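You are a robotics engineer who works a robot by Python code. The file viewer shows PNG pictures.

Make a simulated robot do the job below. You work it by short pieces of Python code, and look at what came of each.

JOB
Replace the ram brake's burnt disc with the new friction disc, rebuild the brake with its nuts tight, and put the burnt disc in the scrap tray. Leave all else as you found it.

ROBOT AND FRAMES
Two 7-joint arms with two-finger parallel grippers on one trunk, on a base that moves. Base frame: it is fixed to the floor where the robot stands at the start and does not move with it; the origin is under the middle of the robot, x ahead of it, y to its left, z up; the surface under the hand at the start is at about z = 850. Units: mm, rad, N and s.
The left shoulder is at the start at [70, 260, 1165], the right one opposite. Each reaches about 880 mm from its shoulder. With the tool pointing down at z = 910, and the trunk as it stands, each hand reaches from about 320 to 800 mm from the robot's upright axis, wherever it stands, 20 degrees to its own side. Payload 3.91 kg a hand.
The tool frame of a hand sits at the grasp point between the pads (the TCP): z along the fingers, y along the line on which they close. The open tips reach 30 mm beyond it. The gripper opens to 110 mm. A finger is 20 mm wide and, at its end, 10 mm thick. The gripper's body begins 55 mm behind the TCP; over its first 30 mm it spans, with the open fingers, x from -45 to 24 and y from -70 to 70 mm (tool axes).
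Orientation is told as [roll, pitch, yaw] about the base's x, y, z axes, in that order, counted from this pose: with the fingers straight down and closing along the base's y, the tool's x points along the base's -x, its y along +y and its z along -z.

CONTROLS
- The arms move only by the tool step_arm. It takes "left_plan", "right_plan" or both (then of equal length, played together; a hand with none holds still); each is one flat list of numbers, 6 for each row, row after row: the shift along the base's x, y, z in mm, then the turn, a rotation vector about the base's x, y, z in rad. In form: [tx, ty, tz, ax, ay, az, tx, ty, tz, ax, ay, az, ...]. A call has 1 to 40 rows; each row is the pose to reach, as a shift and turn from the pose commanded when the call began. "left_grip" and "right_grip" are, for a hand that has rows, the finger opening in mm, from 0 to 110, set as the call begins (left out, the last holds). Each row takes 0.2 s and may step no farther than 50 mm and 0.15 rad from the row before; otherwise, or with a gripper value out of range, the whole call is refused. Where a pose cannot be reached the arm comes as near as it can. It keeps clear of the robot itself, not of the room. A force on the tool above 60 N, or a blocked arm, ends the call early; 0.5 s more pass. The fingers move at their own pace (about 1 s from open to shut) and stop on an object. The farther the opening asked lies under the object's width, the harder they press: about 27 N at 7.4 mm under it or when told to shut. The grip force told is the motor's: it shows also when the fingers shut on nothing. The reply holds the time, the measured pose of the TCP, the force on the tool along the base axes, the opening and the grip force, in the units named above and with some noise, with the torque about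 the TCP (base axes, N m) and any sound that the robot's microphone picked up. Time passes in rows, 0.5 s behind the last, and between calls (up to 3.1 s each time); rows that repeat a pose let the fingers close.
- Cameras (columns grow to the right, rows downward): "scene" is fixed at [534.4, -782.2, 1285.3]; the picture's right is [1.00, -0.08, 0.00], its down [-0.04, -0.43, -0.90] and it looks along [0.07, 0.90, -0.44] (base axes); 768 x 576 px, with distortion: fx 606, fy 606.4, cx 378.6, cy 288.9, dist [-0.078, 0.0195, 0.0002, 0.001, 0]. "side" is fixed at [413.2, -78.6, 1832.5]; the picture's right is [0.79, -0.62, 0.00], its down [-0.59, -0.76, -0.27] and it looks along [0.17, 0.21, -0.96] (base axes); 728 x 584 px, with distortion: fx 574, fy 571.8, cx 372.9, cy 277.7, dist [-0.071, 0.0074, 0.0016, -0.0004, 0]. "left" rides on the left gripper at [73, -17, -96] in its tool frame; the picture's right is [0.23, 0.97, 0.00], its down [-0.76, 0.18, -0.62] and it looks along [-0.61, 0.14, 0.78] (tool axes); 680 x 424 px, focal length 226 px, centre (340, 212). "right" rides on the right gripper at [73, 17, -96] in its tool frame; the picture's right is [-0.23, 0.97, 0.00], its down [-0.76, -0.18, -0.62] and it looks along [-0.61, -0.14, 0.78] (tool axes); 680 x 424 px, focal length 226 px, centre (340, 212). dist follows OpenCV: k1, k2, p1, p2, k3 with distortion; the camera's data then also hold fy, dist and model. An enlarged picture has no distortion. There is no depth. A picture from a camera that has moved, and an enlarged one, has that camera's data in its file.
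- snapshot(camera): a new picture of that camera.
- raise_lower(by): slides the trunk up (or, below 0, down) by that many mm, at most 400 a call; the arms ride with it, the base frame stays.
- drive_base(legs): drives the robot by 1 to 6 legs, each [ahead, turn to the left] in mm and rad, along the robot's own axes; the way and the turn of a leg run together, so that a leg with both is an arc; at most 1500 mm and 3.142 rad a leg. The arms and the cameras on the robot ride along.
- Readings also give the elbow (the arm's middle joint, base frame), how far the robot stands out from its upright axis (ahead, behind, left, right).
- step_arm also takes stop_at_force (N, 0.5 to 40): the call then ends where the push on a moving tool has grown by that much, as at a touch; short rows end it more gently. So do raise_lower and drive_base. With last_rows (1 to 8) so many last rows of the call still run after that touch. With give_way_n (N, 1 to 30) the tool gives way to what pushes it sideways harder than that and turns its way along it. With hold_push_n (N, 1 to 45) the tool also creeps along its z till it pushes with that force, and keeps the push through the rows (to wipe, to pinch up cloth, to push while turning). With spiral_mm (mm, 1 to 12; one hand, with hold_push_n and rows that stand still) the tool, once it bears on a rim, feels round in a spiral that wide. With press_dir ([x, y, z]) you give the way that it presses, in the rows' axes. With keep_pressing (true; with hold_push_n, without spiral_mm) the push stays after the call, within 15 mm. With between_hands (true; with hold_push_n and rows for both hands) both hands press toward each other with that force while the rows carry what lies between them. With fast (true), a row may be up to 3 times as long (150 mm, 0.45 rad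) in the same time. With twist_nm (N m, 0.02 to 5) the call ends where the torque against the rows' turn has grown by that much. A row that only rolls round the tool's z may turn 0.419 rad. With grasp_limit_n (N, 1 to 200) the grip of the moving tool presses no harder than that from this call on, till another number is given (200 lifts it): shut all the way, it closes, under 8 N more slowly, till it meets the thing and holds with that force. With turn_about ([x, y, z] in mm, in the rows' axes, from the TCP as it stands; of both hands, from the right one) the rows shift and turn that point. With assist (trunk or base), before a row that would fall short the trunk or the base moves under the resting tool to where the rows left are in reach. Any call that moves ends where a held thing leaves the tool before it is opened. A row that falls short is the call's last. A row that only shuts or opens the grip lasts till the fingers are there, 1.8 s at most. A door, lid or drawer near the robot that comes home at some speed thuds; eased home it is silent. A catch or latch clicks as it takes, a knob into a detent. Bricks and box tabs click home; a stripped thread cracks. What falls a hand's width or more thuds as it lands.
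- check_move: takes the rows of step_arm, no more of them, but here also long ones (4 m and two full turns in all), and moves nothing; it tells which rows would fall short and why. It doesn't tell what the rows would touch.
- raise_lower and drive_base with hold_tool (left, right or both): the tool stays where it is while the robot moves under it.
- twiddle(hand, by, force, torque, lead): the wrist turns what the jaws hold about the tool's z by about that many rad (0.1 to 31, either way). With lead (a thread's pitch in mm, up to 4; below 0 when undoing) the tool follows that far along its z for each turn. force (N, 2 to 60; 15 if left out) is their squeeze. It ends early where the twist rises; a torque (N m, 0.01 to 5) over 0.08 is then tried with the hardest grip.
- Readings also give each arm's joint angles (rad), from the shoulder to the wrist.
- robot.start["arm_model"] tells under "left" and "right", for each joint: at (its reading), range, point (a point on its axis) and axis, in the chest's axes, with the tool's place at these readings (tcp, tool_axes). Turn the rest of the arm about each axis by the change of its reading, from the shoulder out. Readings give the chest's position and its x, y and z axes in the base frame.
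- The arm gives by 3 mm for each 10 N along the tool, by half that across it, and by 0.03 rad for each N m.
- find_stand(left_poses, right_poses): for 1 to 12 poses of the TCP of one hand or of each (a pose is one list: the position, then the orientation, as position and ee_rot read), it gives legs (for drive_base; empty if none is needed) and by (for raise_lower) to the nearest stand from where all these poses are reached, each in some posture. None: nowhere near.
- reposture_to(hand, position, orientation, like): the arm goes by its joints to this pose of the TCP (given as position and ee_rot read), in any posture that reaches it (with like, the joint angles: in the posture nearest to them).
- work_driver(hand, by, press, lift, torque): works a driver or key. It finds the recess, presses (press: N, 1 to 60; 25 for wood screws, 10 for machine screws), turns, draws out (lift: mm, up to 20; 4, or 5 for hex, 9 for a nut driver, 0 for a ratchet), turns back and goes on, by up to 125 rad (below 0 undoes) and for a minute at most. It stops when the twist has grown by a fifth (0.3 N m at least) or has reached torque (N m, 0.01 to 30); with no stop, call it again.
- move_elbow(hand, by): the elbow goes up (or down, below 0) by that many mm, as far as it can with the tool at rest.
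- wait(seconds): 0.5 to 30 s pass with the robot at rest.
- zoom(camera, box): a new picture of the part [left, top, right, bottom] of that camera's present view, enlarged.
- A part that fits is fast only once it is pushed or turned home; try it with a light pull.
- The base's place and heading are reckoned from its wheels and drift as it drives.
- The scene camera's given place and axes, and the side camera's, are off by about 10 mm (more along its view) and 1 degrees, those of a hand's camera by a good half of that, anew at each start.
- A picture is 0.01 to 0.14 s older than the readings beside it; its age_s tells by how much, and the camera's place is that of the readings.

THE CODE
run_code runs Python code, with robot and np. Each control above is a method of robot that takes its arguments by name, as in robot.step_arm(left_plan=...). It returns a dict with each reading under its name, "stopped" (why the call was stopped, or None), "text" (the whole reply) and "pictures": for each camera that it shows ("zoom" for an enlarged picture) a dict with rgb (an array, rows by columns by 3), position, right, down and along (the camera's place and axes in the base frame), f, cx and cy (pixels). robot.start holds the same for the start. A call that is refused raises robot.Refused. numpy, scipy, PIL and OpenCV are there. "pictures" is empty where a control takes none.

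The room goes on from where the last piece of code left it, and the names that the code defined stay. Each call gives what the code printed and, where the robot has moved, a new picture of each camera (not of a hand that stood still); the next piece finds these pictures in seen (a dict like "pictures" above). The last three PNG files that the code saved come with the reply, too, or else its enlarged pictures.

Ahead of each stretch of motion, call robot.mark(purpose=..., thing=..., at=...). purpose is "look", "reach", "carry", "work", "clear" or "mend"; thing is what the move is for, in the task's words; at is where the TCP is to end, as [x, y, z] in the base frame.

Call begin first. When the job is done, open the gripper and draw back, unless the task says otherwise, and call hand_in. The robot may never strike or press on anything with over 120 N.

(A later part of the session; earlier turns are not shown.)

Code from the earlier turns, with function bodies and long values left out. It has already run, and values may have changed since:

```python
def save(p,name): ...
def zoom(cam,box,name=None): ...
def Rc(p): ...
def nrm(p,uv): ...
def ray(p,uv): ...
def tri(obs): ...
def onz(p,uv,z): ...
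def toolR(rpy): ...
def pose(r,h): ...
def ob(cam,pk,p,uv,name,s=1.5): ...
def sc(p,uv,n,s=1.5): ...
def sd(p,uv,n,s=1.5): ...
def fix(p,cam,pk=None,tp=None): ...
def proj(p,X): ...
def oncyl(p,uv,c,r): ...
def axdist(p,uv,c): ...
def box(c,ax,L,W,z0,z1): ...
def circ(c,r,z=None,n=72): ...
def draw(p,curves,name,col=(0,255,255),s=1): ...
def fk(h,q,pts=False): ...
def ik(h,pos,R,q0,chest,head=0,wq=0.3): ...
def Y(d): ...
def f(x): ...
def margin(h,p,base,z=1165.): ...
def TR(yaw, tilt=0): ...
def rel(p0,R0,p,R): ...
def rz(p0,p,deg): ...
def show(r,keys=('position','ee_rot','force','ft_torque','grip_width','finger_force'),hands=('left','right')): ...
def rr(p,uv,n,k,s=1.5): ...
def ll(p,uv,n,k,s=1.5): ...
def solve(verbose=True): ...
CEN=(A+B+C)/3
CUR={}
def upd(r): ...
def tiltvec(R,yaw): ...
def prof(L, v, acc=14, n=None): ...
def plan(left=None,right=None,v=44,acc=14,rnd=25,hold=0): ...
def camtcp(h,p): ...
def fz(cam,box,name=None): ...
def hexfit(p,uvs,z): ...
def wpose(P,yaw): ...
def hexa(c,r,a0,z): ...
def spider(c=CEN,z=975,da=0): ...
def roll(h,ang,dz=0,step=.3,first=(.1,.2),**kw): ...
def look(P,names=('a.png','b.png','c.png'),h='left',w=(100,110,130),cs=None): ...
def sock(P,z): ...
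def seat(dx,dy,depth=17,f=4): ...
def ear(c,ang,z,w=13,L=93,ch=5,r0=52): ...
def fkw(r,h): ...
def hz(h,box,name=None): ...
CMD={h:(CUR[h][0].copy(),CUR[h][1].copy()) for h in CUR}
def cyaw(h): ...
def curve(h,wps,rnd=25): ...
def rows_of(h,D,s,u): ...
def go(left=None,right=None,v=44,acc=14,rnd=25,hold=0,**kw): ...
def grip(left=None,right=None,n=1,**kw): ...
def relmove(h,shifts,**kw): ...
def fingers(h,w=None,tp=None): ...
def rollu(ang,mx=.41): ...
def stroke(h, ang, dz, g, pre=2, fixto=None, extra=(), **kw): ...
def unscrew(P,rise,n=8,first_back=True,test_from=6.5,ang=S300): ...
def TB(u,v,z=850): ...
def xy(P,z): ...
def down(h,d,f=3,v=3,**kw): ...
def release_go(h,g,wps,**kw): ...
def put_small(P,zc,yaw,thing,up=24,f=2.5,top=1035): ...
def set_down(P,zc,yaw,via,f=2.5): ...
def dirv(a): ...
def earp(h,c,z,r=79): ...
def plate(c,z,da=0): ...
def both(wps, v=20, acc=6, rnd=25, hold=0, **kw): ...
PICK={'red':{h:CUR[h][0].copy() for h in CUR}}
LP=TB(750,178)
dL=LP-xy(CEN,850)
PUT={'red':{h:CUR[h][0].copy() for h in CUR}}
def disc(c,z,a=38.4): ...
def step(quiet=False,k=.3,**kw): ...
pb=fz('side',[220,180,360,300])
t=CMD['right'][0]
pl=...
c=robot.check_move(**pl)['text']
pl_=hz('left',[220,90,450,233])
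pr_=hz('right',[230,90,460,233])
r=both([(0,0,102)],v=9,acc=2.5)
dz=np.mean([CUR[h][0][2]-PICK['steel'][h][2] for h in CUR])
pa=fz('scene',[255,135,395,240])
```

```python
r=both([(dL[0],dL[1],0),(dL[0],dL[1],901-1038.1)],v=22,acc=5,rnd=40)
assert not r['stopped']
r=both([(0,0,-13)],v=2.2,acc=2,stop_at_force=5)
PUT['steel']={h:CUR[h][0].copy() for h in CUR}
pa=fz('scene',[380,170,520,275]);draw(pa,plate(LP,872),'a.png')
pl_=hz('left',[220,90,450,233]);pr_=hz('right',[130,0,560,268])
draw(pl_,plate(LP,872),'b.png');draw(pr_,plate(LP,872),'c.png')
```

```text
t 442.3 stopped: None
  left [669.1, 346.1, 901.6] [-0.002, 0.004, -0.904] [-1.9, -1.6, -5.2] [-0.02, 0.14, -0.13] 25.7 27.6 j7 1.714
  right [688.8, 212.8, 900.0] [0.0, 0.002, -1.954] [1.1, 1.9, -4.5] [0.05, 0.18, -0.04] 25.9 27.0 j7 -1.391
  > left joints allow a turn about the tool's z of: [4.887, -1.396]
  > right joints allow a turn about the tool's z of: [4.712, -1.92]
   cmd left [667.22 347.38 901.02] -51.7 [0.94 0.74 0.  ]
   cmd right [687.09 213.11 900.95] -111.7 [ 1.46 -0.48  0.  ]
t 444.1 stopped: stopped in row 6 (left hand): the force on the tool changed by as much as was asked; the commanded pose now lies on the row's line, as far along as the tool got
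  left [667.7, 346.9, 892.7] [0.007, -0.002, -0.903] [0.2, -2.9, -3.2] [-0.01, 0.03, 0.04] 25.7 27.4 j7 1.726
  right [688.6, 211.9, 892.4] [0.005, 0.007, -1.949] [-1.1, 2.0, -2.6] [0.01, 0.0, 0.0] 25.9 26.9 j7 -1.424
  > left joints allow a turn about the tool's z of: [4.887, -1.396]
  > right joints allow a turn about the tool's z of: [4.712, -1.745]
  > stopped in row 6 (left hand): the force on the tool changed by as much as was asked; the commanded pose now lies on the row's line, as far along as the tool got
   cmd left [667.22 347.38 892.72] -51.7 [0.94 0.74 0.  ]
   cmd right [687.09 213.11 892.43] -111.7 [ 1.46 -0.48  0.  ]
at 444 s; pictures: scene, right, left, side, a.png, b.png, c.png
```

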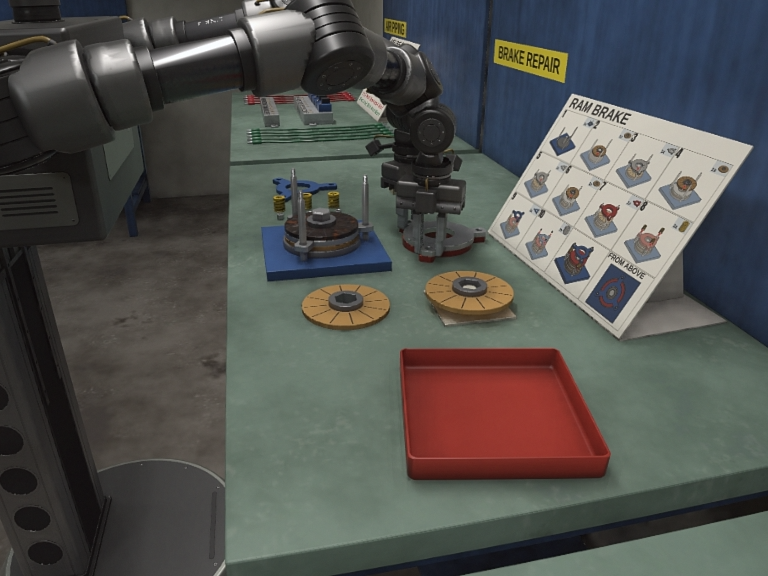

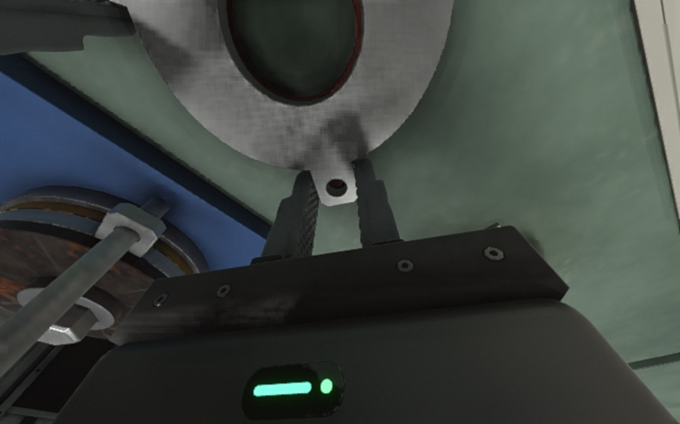

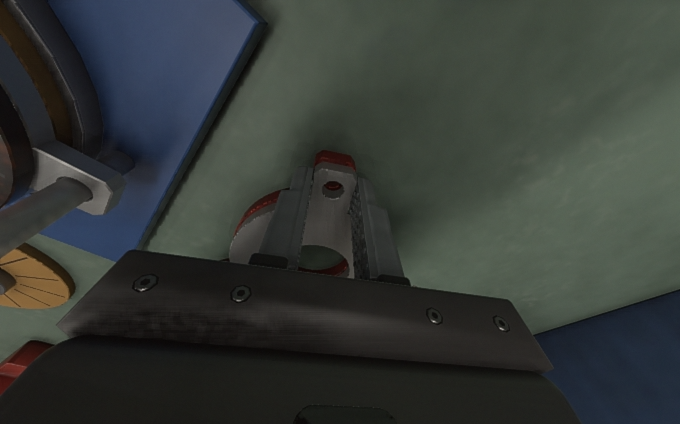

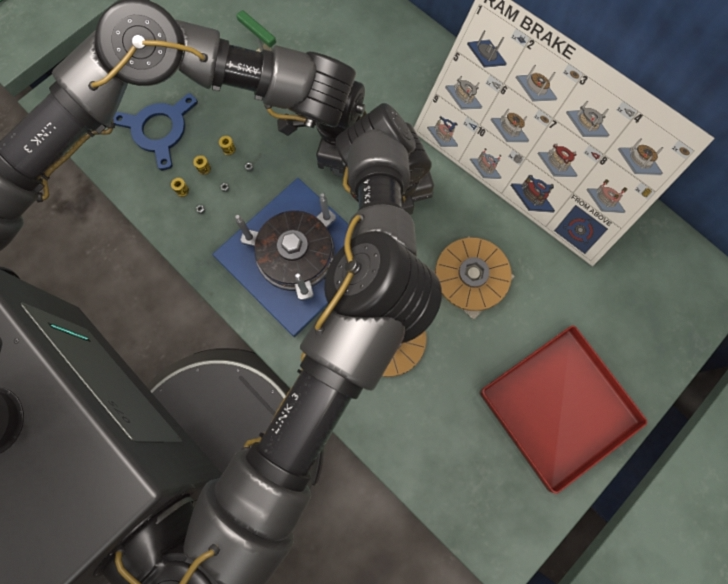

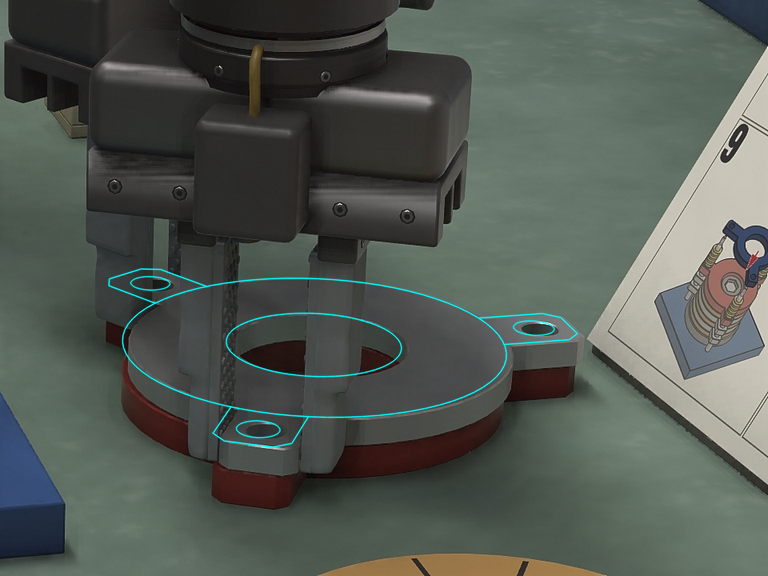

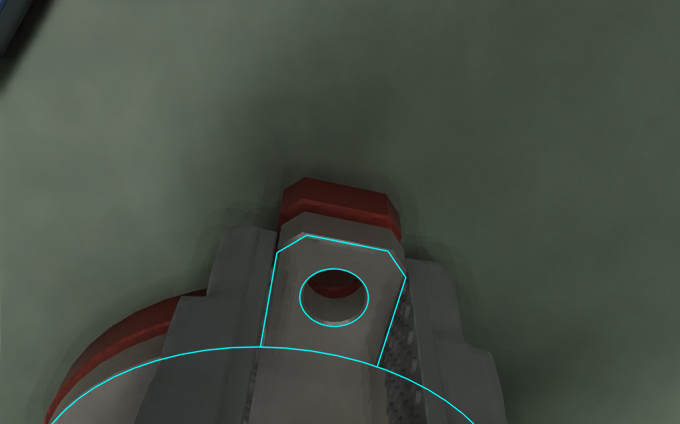

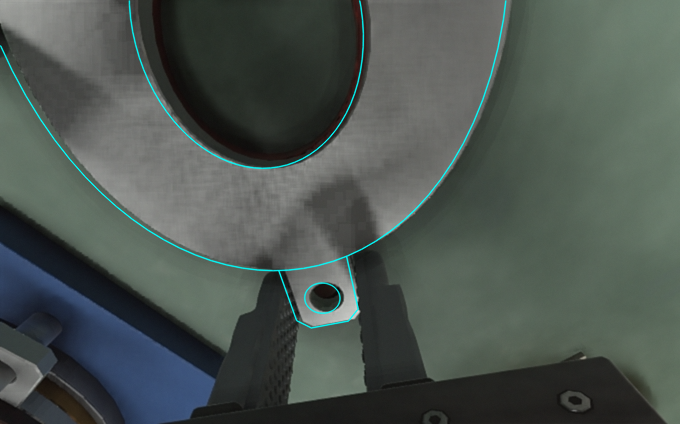

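```python
robot.mark(purpose='clear',thing='steel plate',at=list(CMD['right'][0]+[0,0,40]))
tr=CMD['right'][0].copy()
w=[(xy(tr,1048),-111.7),(xy(CEN,1048),-111.7),(xy(CEN,949),-111.7)]
c=robot.check_move(**plan(right=w))['text'];print(c);assert c.startswith('every')
pl=plan(right=[(tr+[0,0,40],-111.7)]);pl['right_plan']=[0.]*18+pl['right_plan'];pl['left_plan']=[0.]*len(pl['right_plan'])
r=step(**pl,left_grip=42,right_grip=42,quiet=True)
robot.mark(purpose='reach',thing='burnt disc',at=list(xy(CEN,936)))
r=go(right=w,right_grip=66,rnd=25,hold=1,k=.4)
pa,pb,pc=look(xy(CEN,915),h='right',cs=disc(CEN,905.3)+fingers('right'),w=(130,130,300),names=('a.png',None,'c.png'))
```

```text
right hand would fall short: row 7, 8, 9, 10, 11, 12, 13 (row 7: the arm would meet the other arm; short by 38.0 mm and 0.0 rad; another posture of the arm reaches the last pose; with assist the robot looks for a place from which the rows are in reach)
Traceback (most recent call last):
  File "code75", line 4, in <module>
    c=robot.check_move(**plan(right=w))['text'];print(c);assert c.startswith('every')
                                                                ~~~~~~~~~~~~^^^^^^^^^
AssertionError
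at 444 s; pictures: scene, side
```

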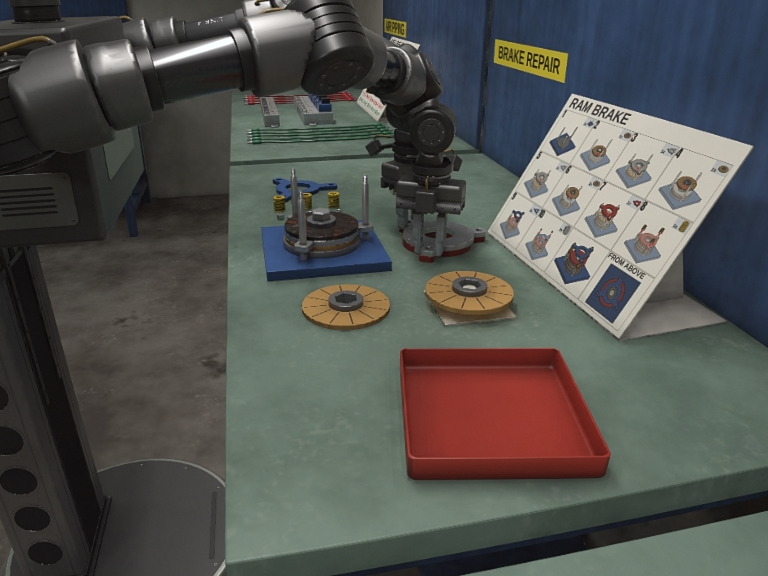

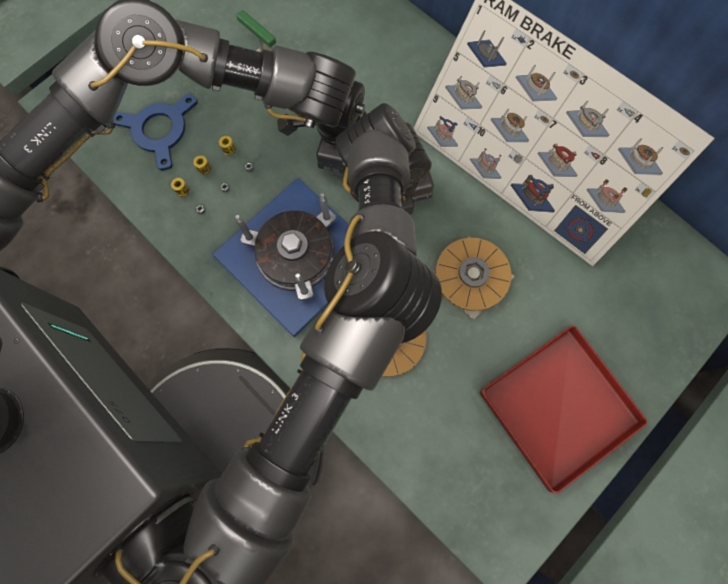

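```python
tl=CMD['left'][0].copy();WAITL=np.array([645,445,1000.])
w=[(xy(tr,1048),-111.7),(xy(CEN,1048),-111.7),(xy(CEN,949),-111.7)]
ok=None
for wl in ([(tl+[0,0,45],-51.7),(WAITL,-51.7)],):
    pl=plan(left=wl,right=w)
    # left finishes within the first rows
    a=np.array(plan(left=wl)['left_plan']).reshape(-1,6);n=len(pl['right_plan'])//6
    pl['left_plan']=[float(x) for x in np.vstack([a]+[a[-1:]]*(n-len(a))).ravel()]
    c=robot.check_move(**pl)['text'];print(c);assert c.startswith('every')
def plan2(left,right,**kw):
    a=np.array(plan(left=left,**kw)['left_plan']).reshape(-1,6);b=np.array(plan(right=right,**kw)['right_plan']).reshape(-1,6);n=max(len(a),len(b))
    f=lambda a:[float(x) for x in np.vstack([a]+[a[-1:]]*(n-len(a))).ravel()]
    return {'left_plan':f(a),'right_plan':f(b)}
pl=plan(left=[(tl+[0,0,35],-51.7)],right=[(tr+[0,0,35],-111.7)])
for h in ('left','right'): pl[h+'_plan']=[0.]*18+pl[h+'_plan']
r=step(**pl,left_grip=42,right_grip=42,quiet=True)
robot.mark(purpose='reach',thing='burnt disc',at=list(xy(CEN,936)))
pl=plan2([(tl+[0,0,50],-51.7),(WAITL,-51.7)],w,hold=1)
c=robot.check_move(**pl)['text'];print(c);assert c.startswith('every')
r=step(**pl,right_grip=66,k=.4)
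pa,pb,pc=look(xy(CEN,915),h='right',cs=disc(CEN,905.3)+fingers('right'),w=(130,130,300),names=('a.png',None,'c.png'))
```

```text
every row is in reach
every row is in reach
t 448.9 stopped: None
  left [644.8, 442.4, 1000.0] [-0.004, -0.002, -0.903] [-0.2, -0.2, -0.6] [0.02, 0.02, 0.04] 42.1 0.1 j7 1.595
  right [501.9, 255.2, 948.2] [-0.003, -0.007, -1.951] [-1.0, 0.1, 0.2] [0.01, -0.01, -0.02] 65.9 0.1 j7 -0.801
  > left joints allow a turn about the tool's z of: [4.712, -1.396]
  > right joints allow a turn about the tool's z of: [3.84, -2.443]
   cmd left [ 644.92  443.96 1000.  ] -51.7 [-1.62  0.76 -0.  ]
   cmd right [501.06 255.32 948.68] -111.7 [-2.16  2.15 -0.  ]
at 449 s; pictures: scene, right, left, side, a.png, c.png
```

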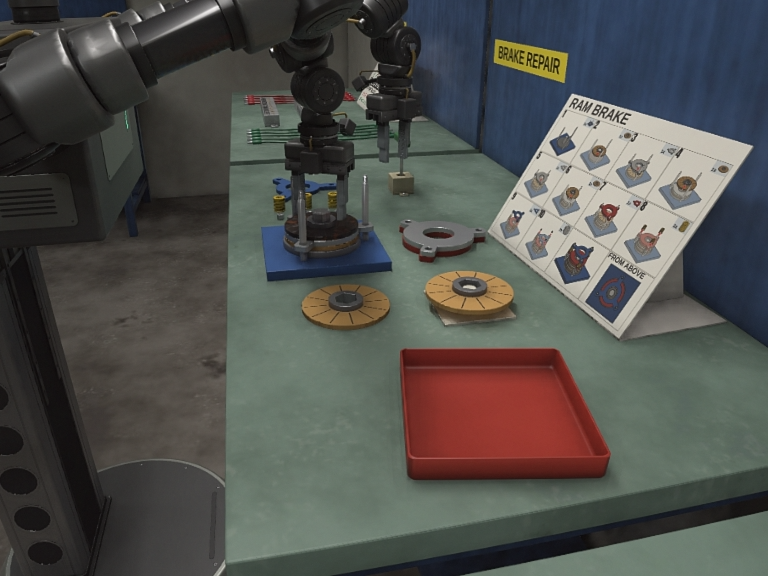

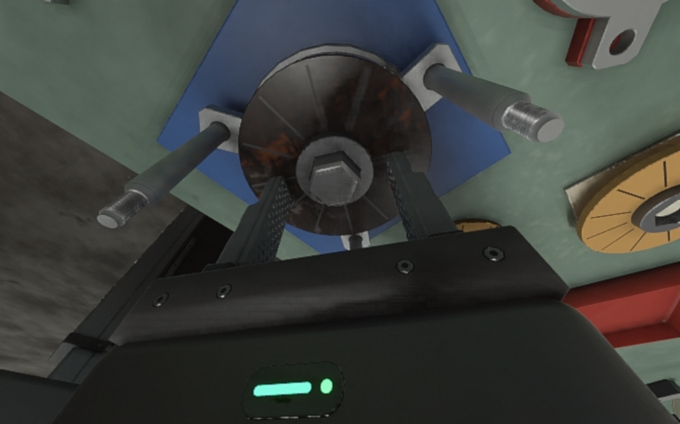

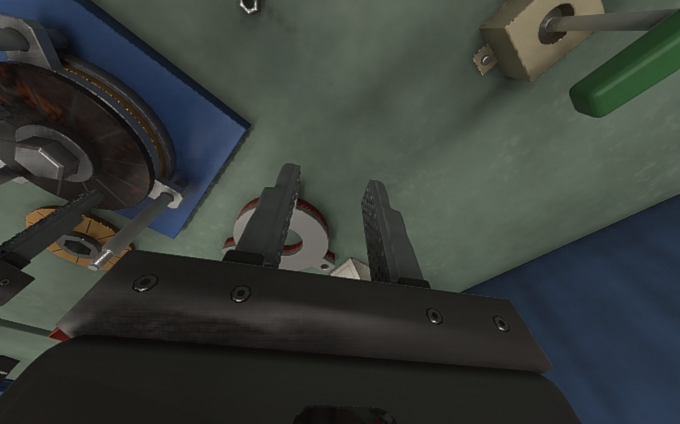

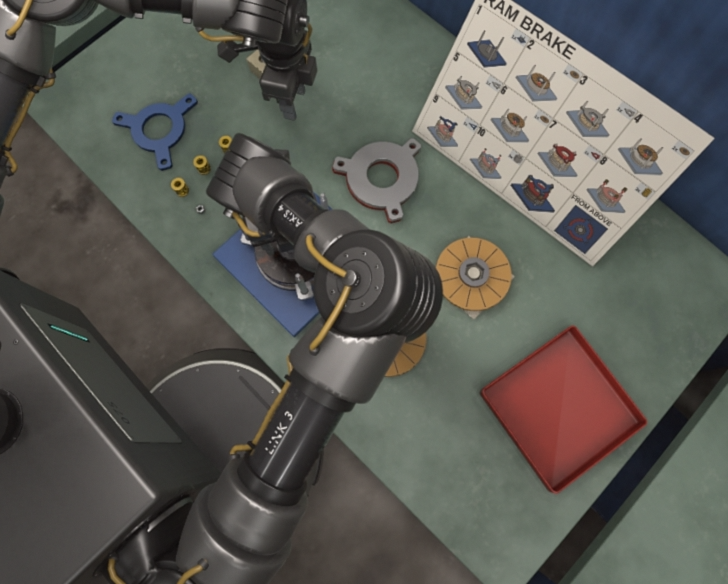

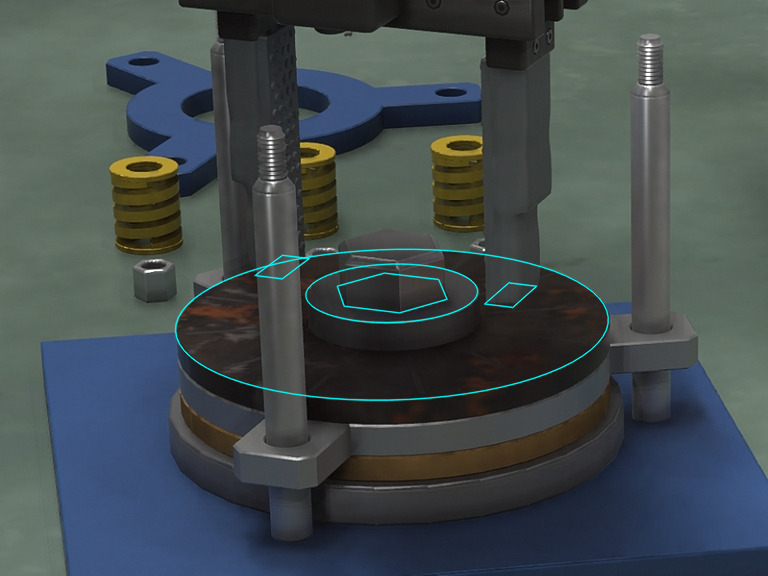

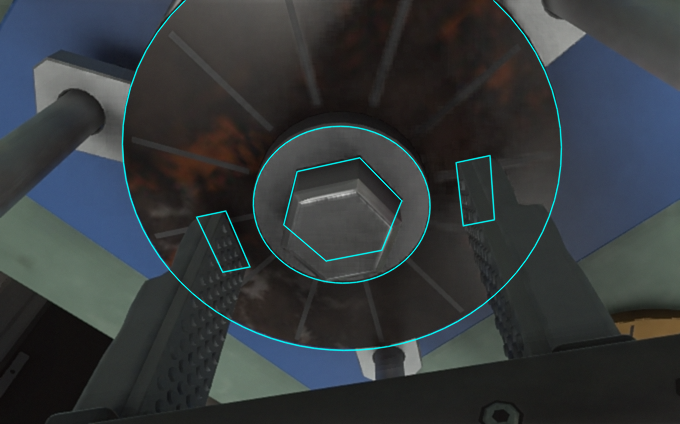

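```python
r=go(right=[(xy(CEN,944),-111.7),(xy(CEN,932),-111.7)],v=3,acc=2,rnd=2,stop_at_force=3)
assert 933<r['right_position'][2]<938.5
r=grip(right=0);assert 50<r['right_grip_width']<54
PICK['burnt']=CUR['right'][0].copy()
TRAY=np.array([697.7,-230.9,853])
robot.mark(purpose='carry',thing='burnt disc',at=list(xy(TRAY,892)))
r=go(right=[(xy(CEN,980),-111.7)],v=9,acc=2.5)
assert -6<r['right_force'][2]<-2
w=[(xy(CEN,1050),-111.7),(xy(CEN,1050)+[40,-130,0],-111.7),(xy(TRAY,990),-111.7),(xy(TRAY,902),-111.7)]
pl=plan(right=w,v=38,acc=8,rnd=[14,60,50]);c=robot.check_move(**pl)['text'];print(c);assert c.startswith('every')
r=step(**pl)
r=down('right',16,f=4,v=2.2)
pa,pb,pc=look(xy(TRAY,860),h='right',cs=disc(TRAY,861),w=(260,200,500),names=('a.png',None,'c.png'))
```

```text
t 450.8 stopped: stopped in row 7 (right hand): the force on the tool changed by as much as was asked; the commanded pose now lies on the row's line, as far along as the tool got
  right [501.7, 255.7, 936.4] [-0.001, -0.005, -1.951] [-0.4, -1.3, 2.4] [0.02, 0.05, 0.01] 65.9 0.0 j7 -0.801
  > right joints allow a turn about the tool's z of: [3.84, -2.443]
  > stopped in row 7 (right hand): the force on the tool changed by as much as was asked; the commanded pose now lies on the row's line, as far along as the tool got
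   cmd right [500.5  255.4  936.43] -111.7 [-0.  0.  0.]
t 452.0 stopped: None
  right [500.3, 254.2, 935.5] [-0.001, 0.004, -1.948] [-2.9, 1.1, -0.3] [-0.07, -0.06, -0.12] 51.5 26.9 j7 -0.801
  > right joints allow a turn about the tool's z of: [3.84, -2.443]
   cmd right [500.5  255.4  936.43] -111.7 [-0.  0.  0.]
t 454.1 stopped: None
  right [502.4, 255.9, 979.0] [-0.001, 0.004, -1.948] [-0.4, 0.1, -4.4] [-0.01, -0.02, 0.01] 51.5 27.1 j7 -0.805
  > right joints allow a turn about the tool's z of: [3.84, -2.443]
   cmd right [501.07 255.55 980.  ] -111.7 [ 1.23 -0.16  0.  ]
every row is in reach
t 459.6 stopped: None
  right [695.0, -230.7, 903.8] [-0.001, 0.004, -1.948] [0.0, -0.2, -4.5] [-0.01, -0.02, -0.02] 51.5 27.1 j7 -2.091
  > right joints allow a turn about the tool's z of: [5.061, -1.047]
   cmd right [ 696.89 -230.84  902.  ] -111.7 [ 1.23 -0.16  0.  ]
t 461.6 stopped: stopped in row 8 (right hand): the force on the tool changed by as much as was asked; the commanded pose now lies on the row's line, as far along as the tool got
  right [695.3, -232.0, 891.4] [-0.001, 0.004, -1.948] [0.1, -0.8, -4.0] [0.02, -0.02, 0.06] 51.5 26.9 j7 -2.093
  > right joints allow a turn about the tool's z of: [5.236, -1.047]
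  > stopped in row 8 (right hand): the force on the tool changed by as much as was asked; the commanded pose now lies on the row's line, as far along as the tool got
   cmd right [ 696.41 -231.19  891.37] -111.7 [ 2.08 -0.28  0.  ]
at 462 s; pictures: scene, right, side, a.png, c.png
```

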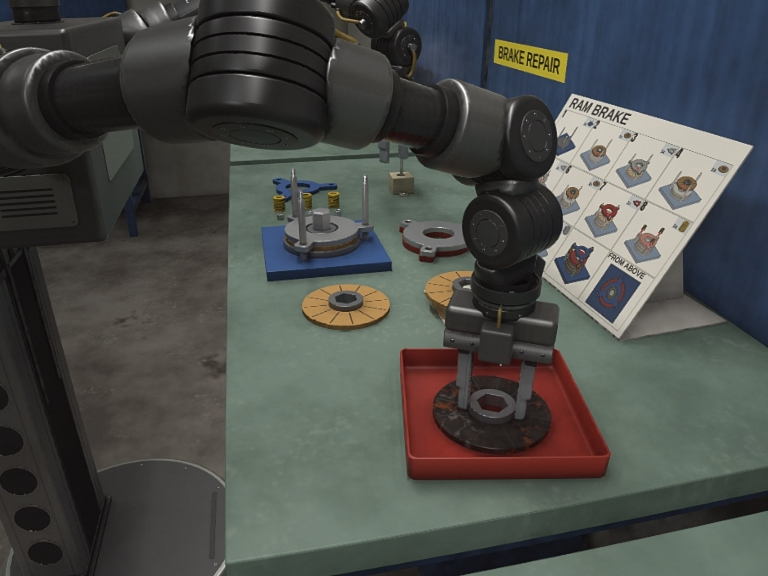

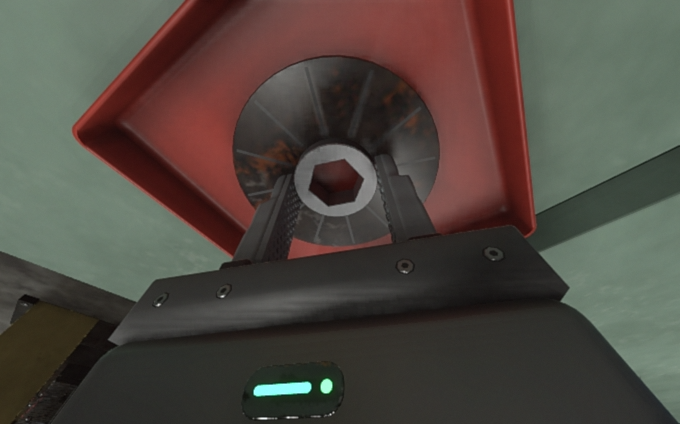

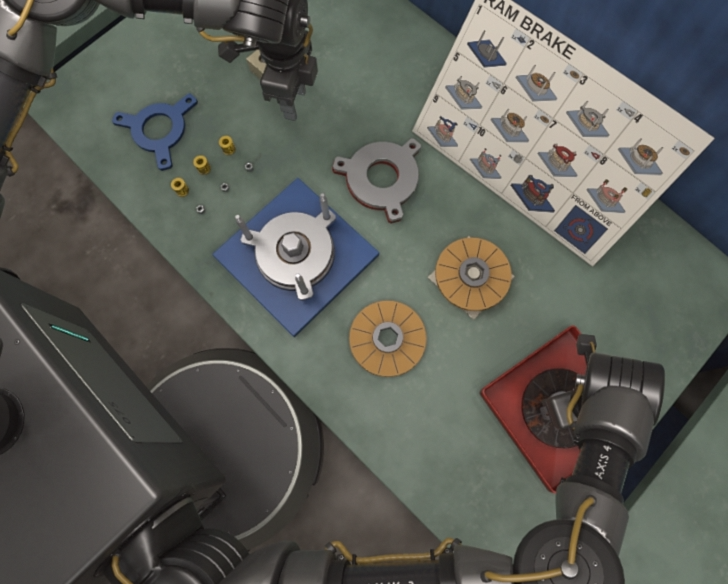

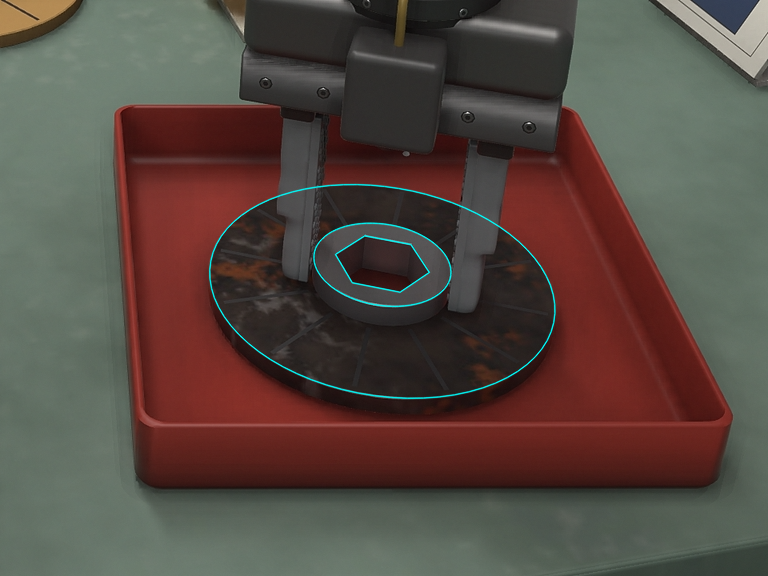

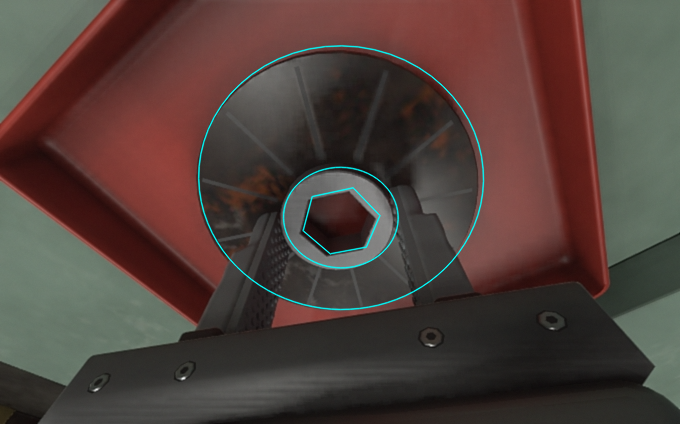

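```python
ND=np.array([725.4,35.7,877.7])
robot.mark(purpose='reach',thing='new friction disc',at=list(xy(ND,908)))
t=CMD['right'][0]
w=[(t+[0,0,75],-111.7),(xy(ND,965),-111.7),(xy(ND,922),-111.7)]
c=robot.check_move(**plan(right=w))['text'];print(c);assert c.startswith('every')
r=release_go('right',66,w,rnd=[30,25],hold=1,k=.4)
pa,pb,pc=look(xy(ND,885),h='right',cs=disc(ND,877.7)+fingers('right'),w=(130,130,300),names=('a.png',None,'c.png'))
```

```text
every row is in reach
t 465.7 stopped: None
  right [727.2, 35.0, 923.1] [0.003, -0.003, -1.951] [0.6, -0.5, 0.4] [-0.02, 0.03, 0.04] 65.6 0.1 j7 -1.705
  > right joints allow a turn about the tool's z of: [4.712, -1.571]
   cmd right [726.12  35.42 922.44] -111.7 [-1.56 -0.67  0.  ]
at 466 s; pictures: scene, right, side, a.png, c.png
```

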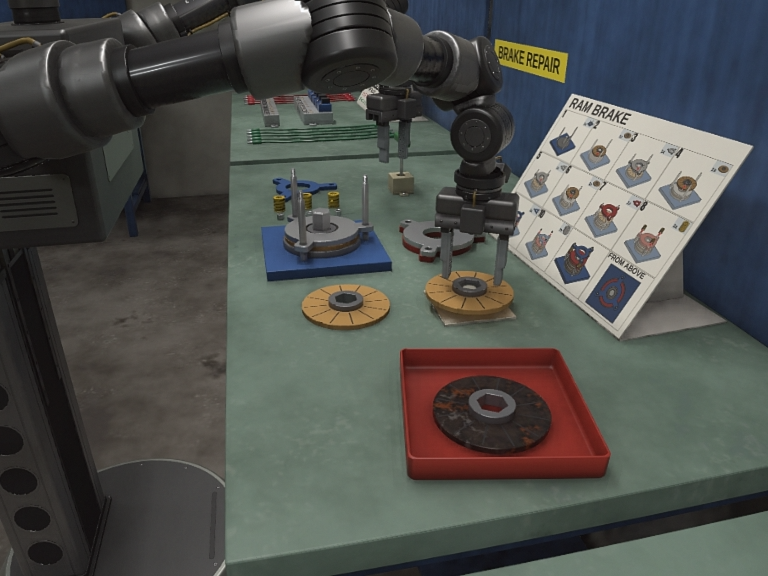

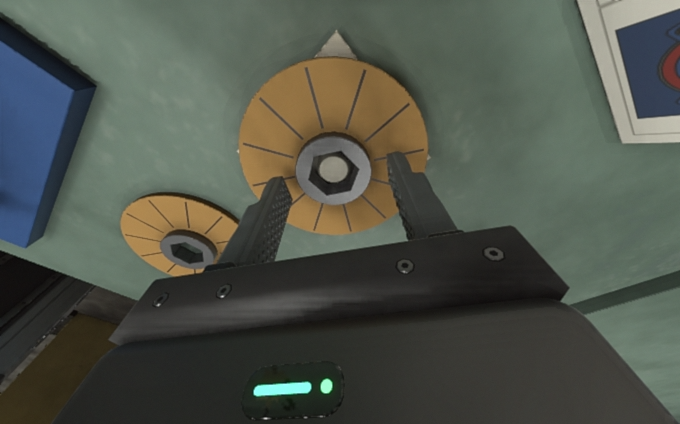

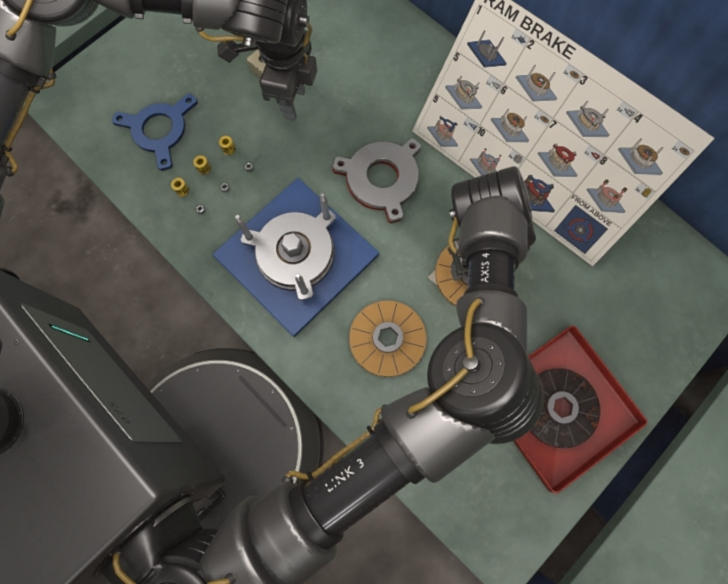

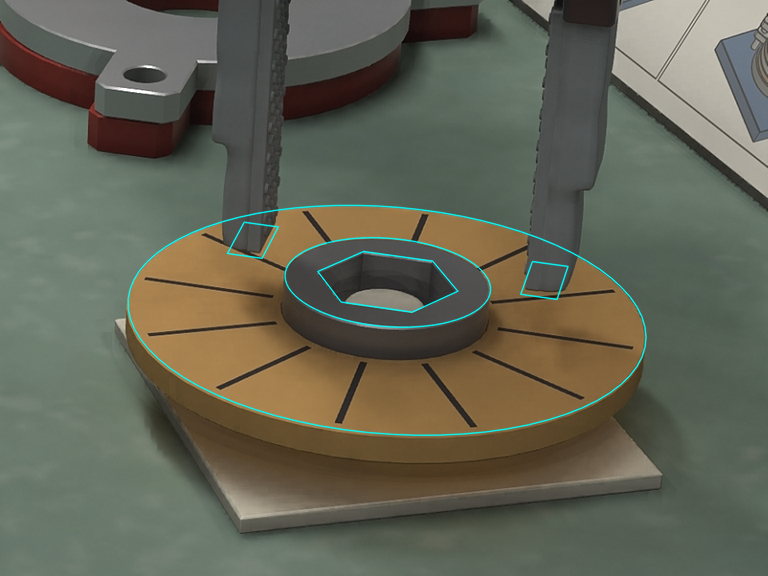

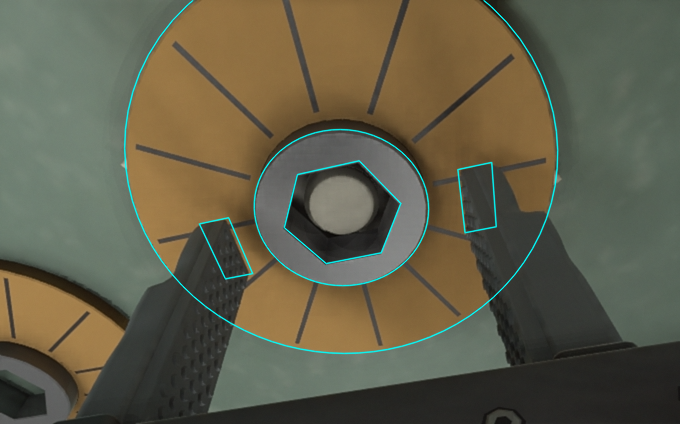

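```python
r=go(right=[(xy(ND,916),-111.7),(xy(ND,905),-111.7)],v=3,acc=2,rnd=2,stop_at_force=2.5)
assert 905<r['right_position'][2]<911
r=grip(right=0);assert 50<r['right_grip_width']<54
PICK['new']=CUR['right'][0].copy()
pa,pb,pc=look(xy(ND,885),h='right',cs=disc(ND,877.7),w=(130,130,300),names=(None,None,'b.png'))
robot.mark(purpose='carry',thing='new friction disc',at=list(xy(CEN,936)))
w=[(xy(ND,945),-111.7),(xy(ND,1048)+[-110,90,0],-111.7),(xy(CEN,1048),-111.7),(xy(CEN,972),-111.7)]
pl=plan(right=w,v=32,acc=6,rnd=[14,50,14],hold=1);c=robot.check_move(**pl)['text'];print(c);assert c.startswith('every')
r=step(**pl,k=.4)
zt=877.7+CUR['right'][0][2]-PICK['new'][2]
pa,pb,pc=look(xy(CEN,935),h='right',cs=disc(CEN,zt)+[hexa(CEN,16.5,38.4,927)],w=(130,130,200),names=('a.png',None,'c.png'))
```

```text
t 467.8 stopped: stopped in row 7 (right hand): the force on the tool changed by as much as was asked; the commanded pose now lies on the row's line, as far along as the tool got
  right [725.7, 34.8, 906.7] [0.002, -0.003, -1.951] [0.0, -0.1, 1.1] [0.04, 0.0, 0.01] 65.7 0.4 j7 -1.698
  > right joints allow a turn about the tool's z of: [4.712, -1.571]
  > stopped in row 7 (right hand): the force on the tool changed by as much as was asked; the commanded pose now lies on the row's line, as far along as the tool got
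   cmd right [725.49  35.43 906.69] -111.7 [-1.06 -0.22  0.  ]
t 468.9 stopped: None
  right [725.8, 35.0, 906.6] [0.001, -0.002, -1.948] [-1.3, -0.2, 0.2] [0.03, 0.0, 0.04] 51.8 27.0 j7 -1.7
  > right joints allow a turn about the tool's z of: [4.712, -1.571]
   cmd right [725.49  35.43 906.69] -111.7 [-1.06 -0.22  0.  ]
every row is in reach
t 473.3 stopped: None
  right [501.3, 255.8, 973.5] [0.001, -0.002, -1.948] [-0.3, -0.2, -4.5] [0.02, 0.01, 0.0] 51.8 26.4 j7 -0.799
  > right joints allow a turn about the tool's z of: [3.84, -2.443]
   cmd right [500.82 255.56 972.  ] -111.7 [-0.89 -0.08  0.  ]
at 473 s; pictures: scene, right, side, b.png, a.png, c.png
```

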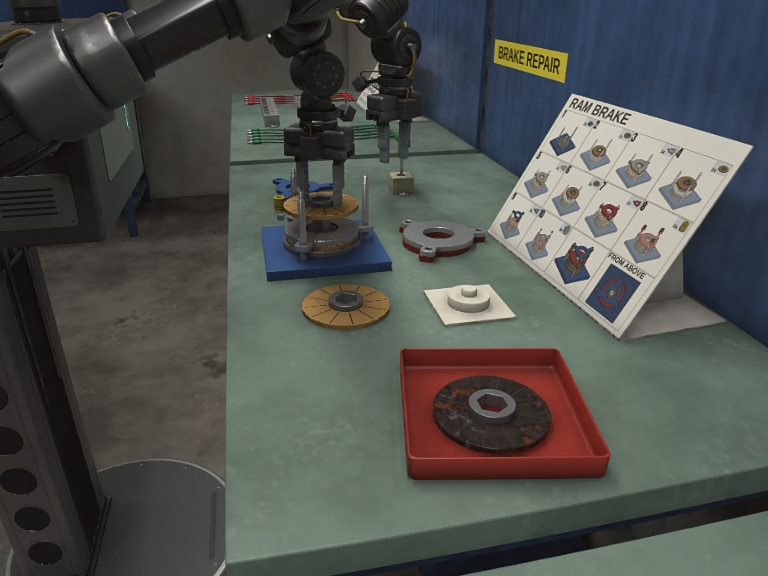

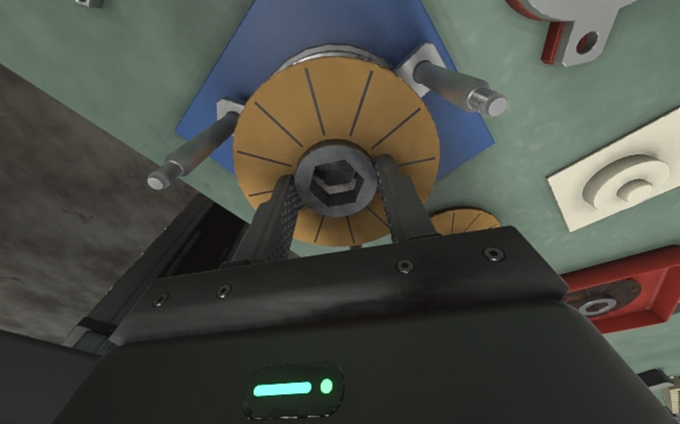

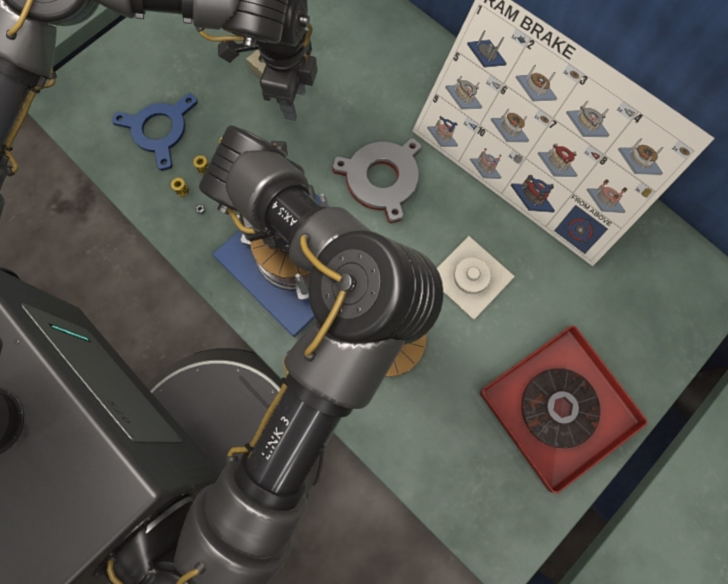

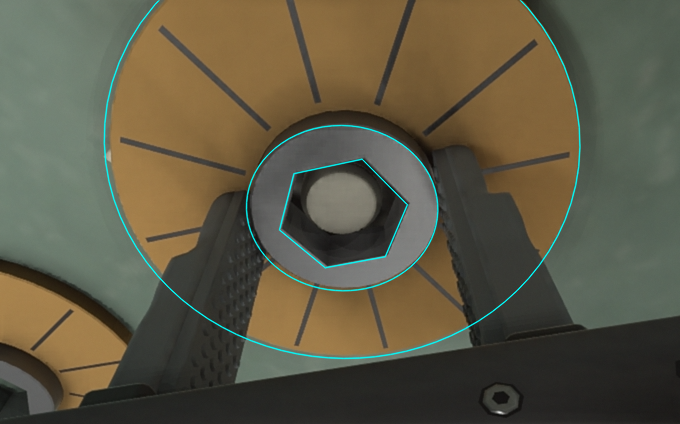

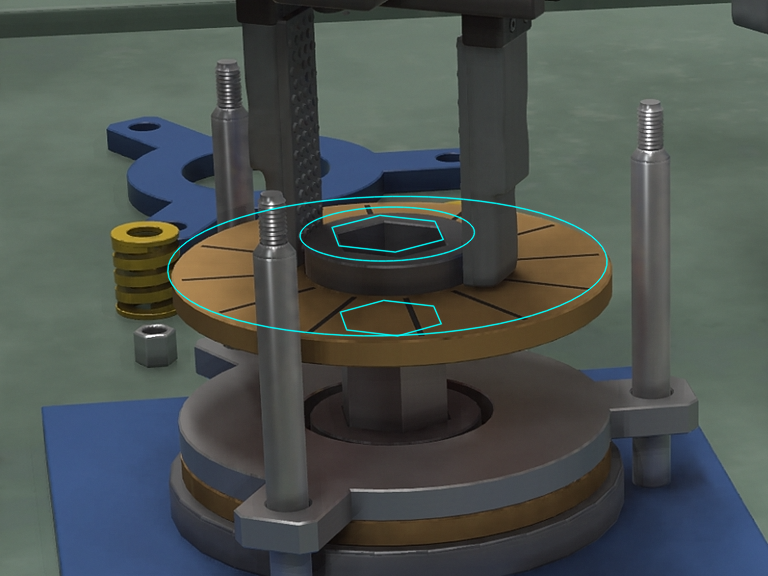

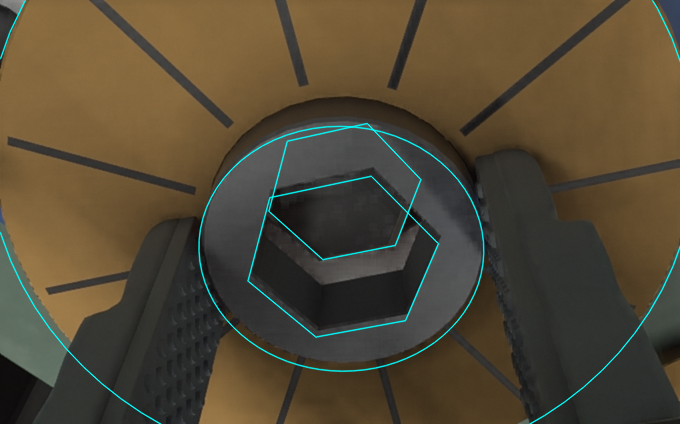

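```python
r=relmove('right',[(-.7,-.3,-z) for z in (1.5,3.5,5.5,7.5,10,13,17,21,25,29,32,34,36,38,40)],stop_at_force=5)
pa,pb,pc=look(xy(CEN,915),h='right',cs=disc(CEN,905.3),w=(130,130,200),names=('a.png',None,'c.png'))
```

```text
t 477.0 stopped: stopped in row 15 (right hand): the force on the tool changed by as much as was asked; the commanded pose now lies on the row's line, as far along as the tool got
  right [499.3, 255.2, 936.7] [-0.002, -0.001, -1.949] [2.1, -0.6, -5.1] [0.0, -0.01, -0.03] 51.8 27.1 j7 -0.785
  > right joints allow a turn about the tool's z of: [3.84, -2.443]
  > stopped in row 15 (right hand): the force on the tool changed by as much as was asked; the commanded pose now lies on the row's line, as far along as the tool got
   cmd right [500.12 255.26 936.74] -111.7 [-0.89 -0.08  0.  ]
at 477 s; pictures: scene, right, side, a.png, c.png
```

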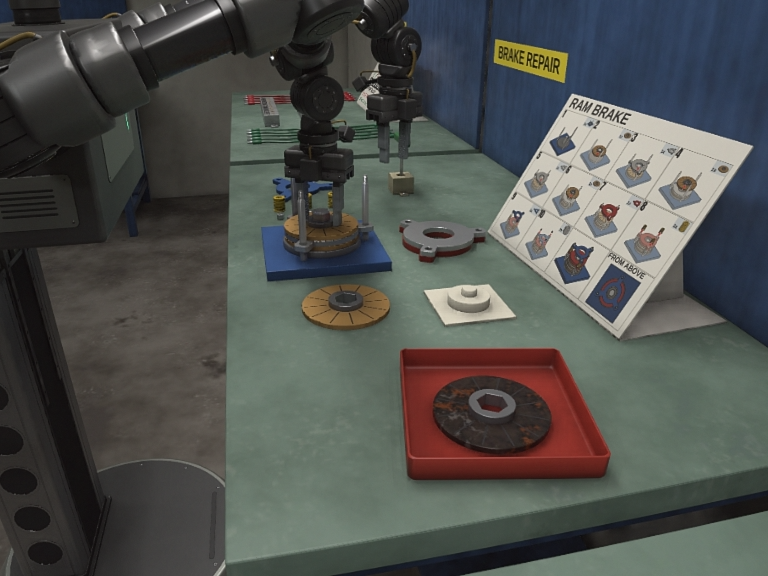

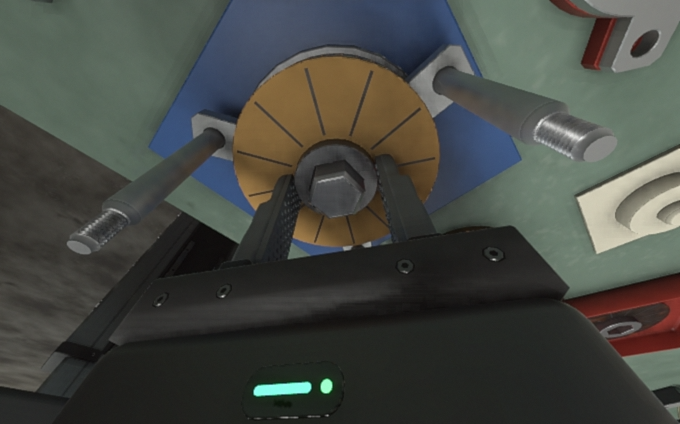

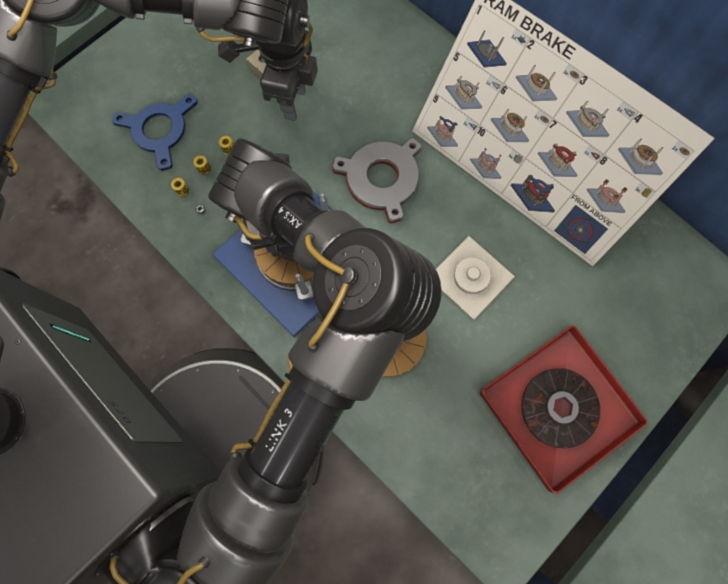

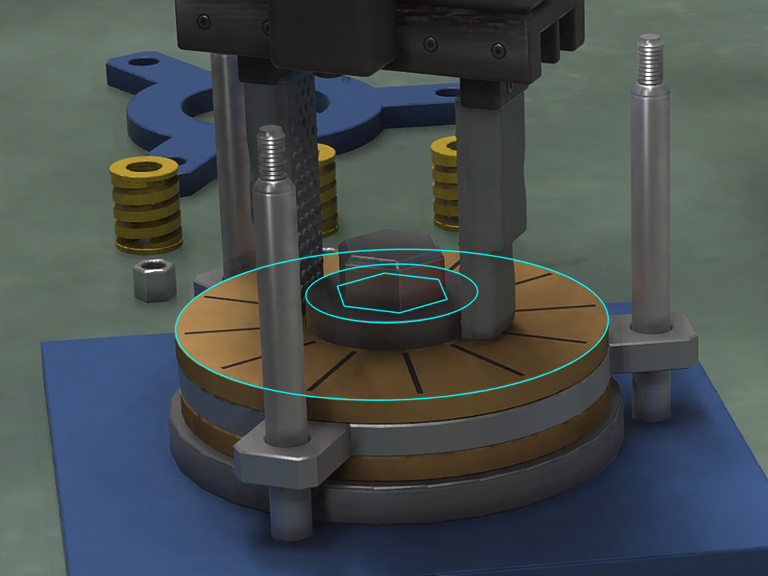

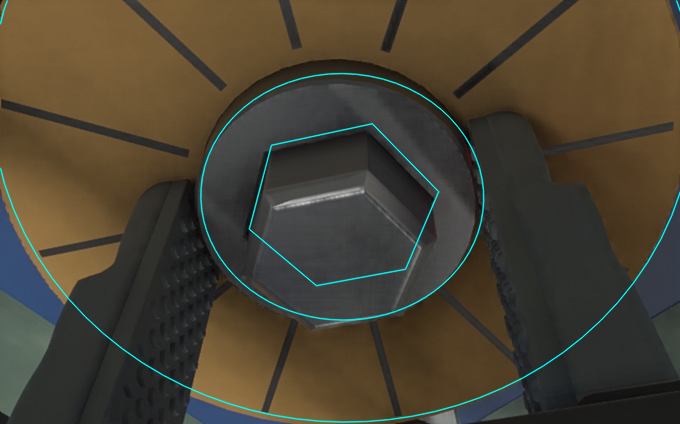

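```python
pb=fz('side',[320,125,445,225]);draw(pb,plate(LP,872),'b.png')
pa=fz('scene',[385,195,505,285]);draw(pa,plate(LP,872)+plate(LP,862)[:3],'a.png')
```

```text
at 477 s; pictures: b.png, a.png
```

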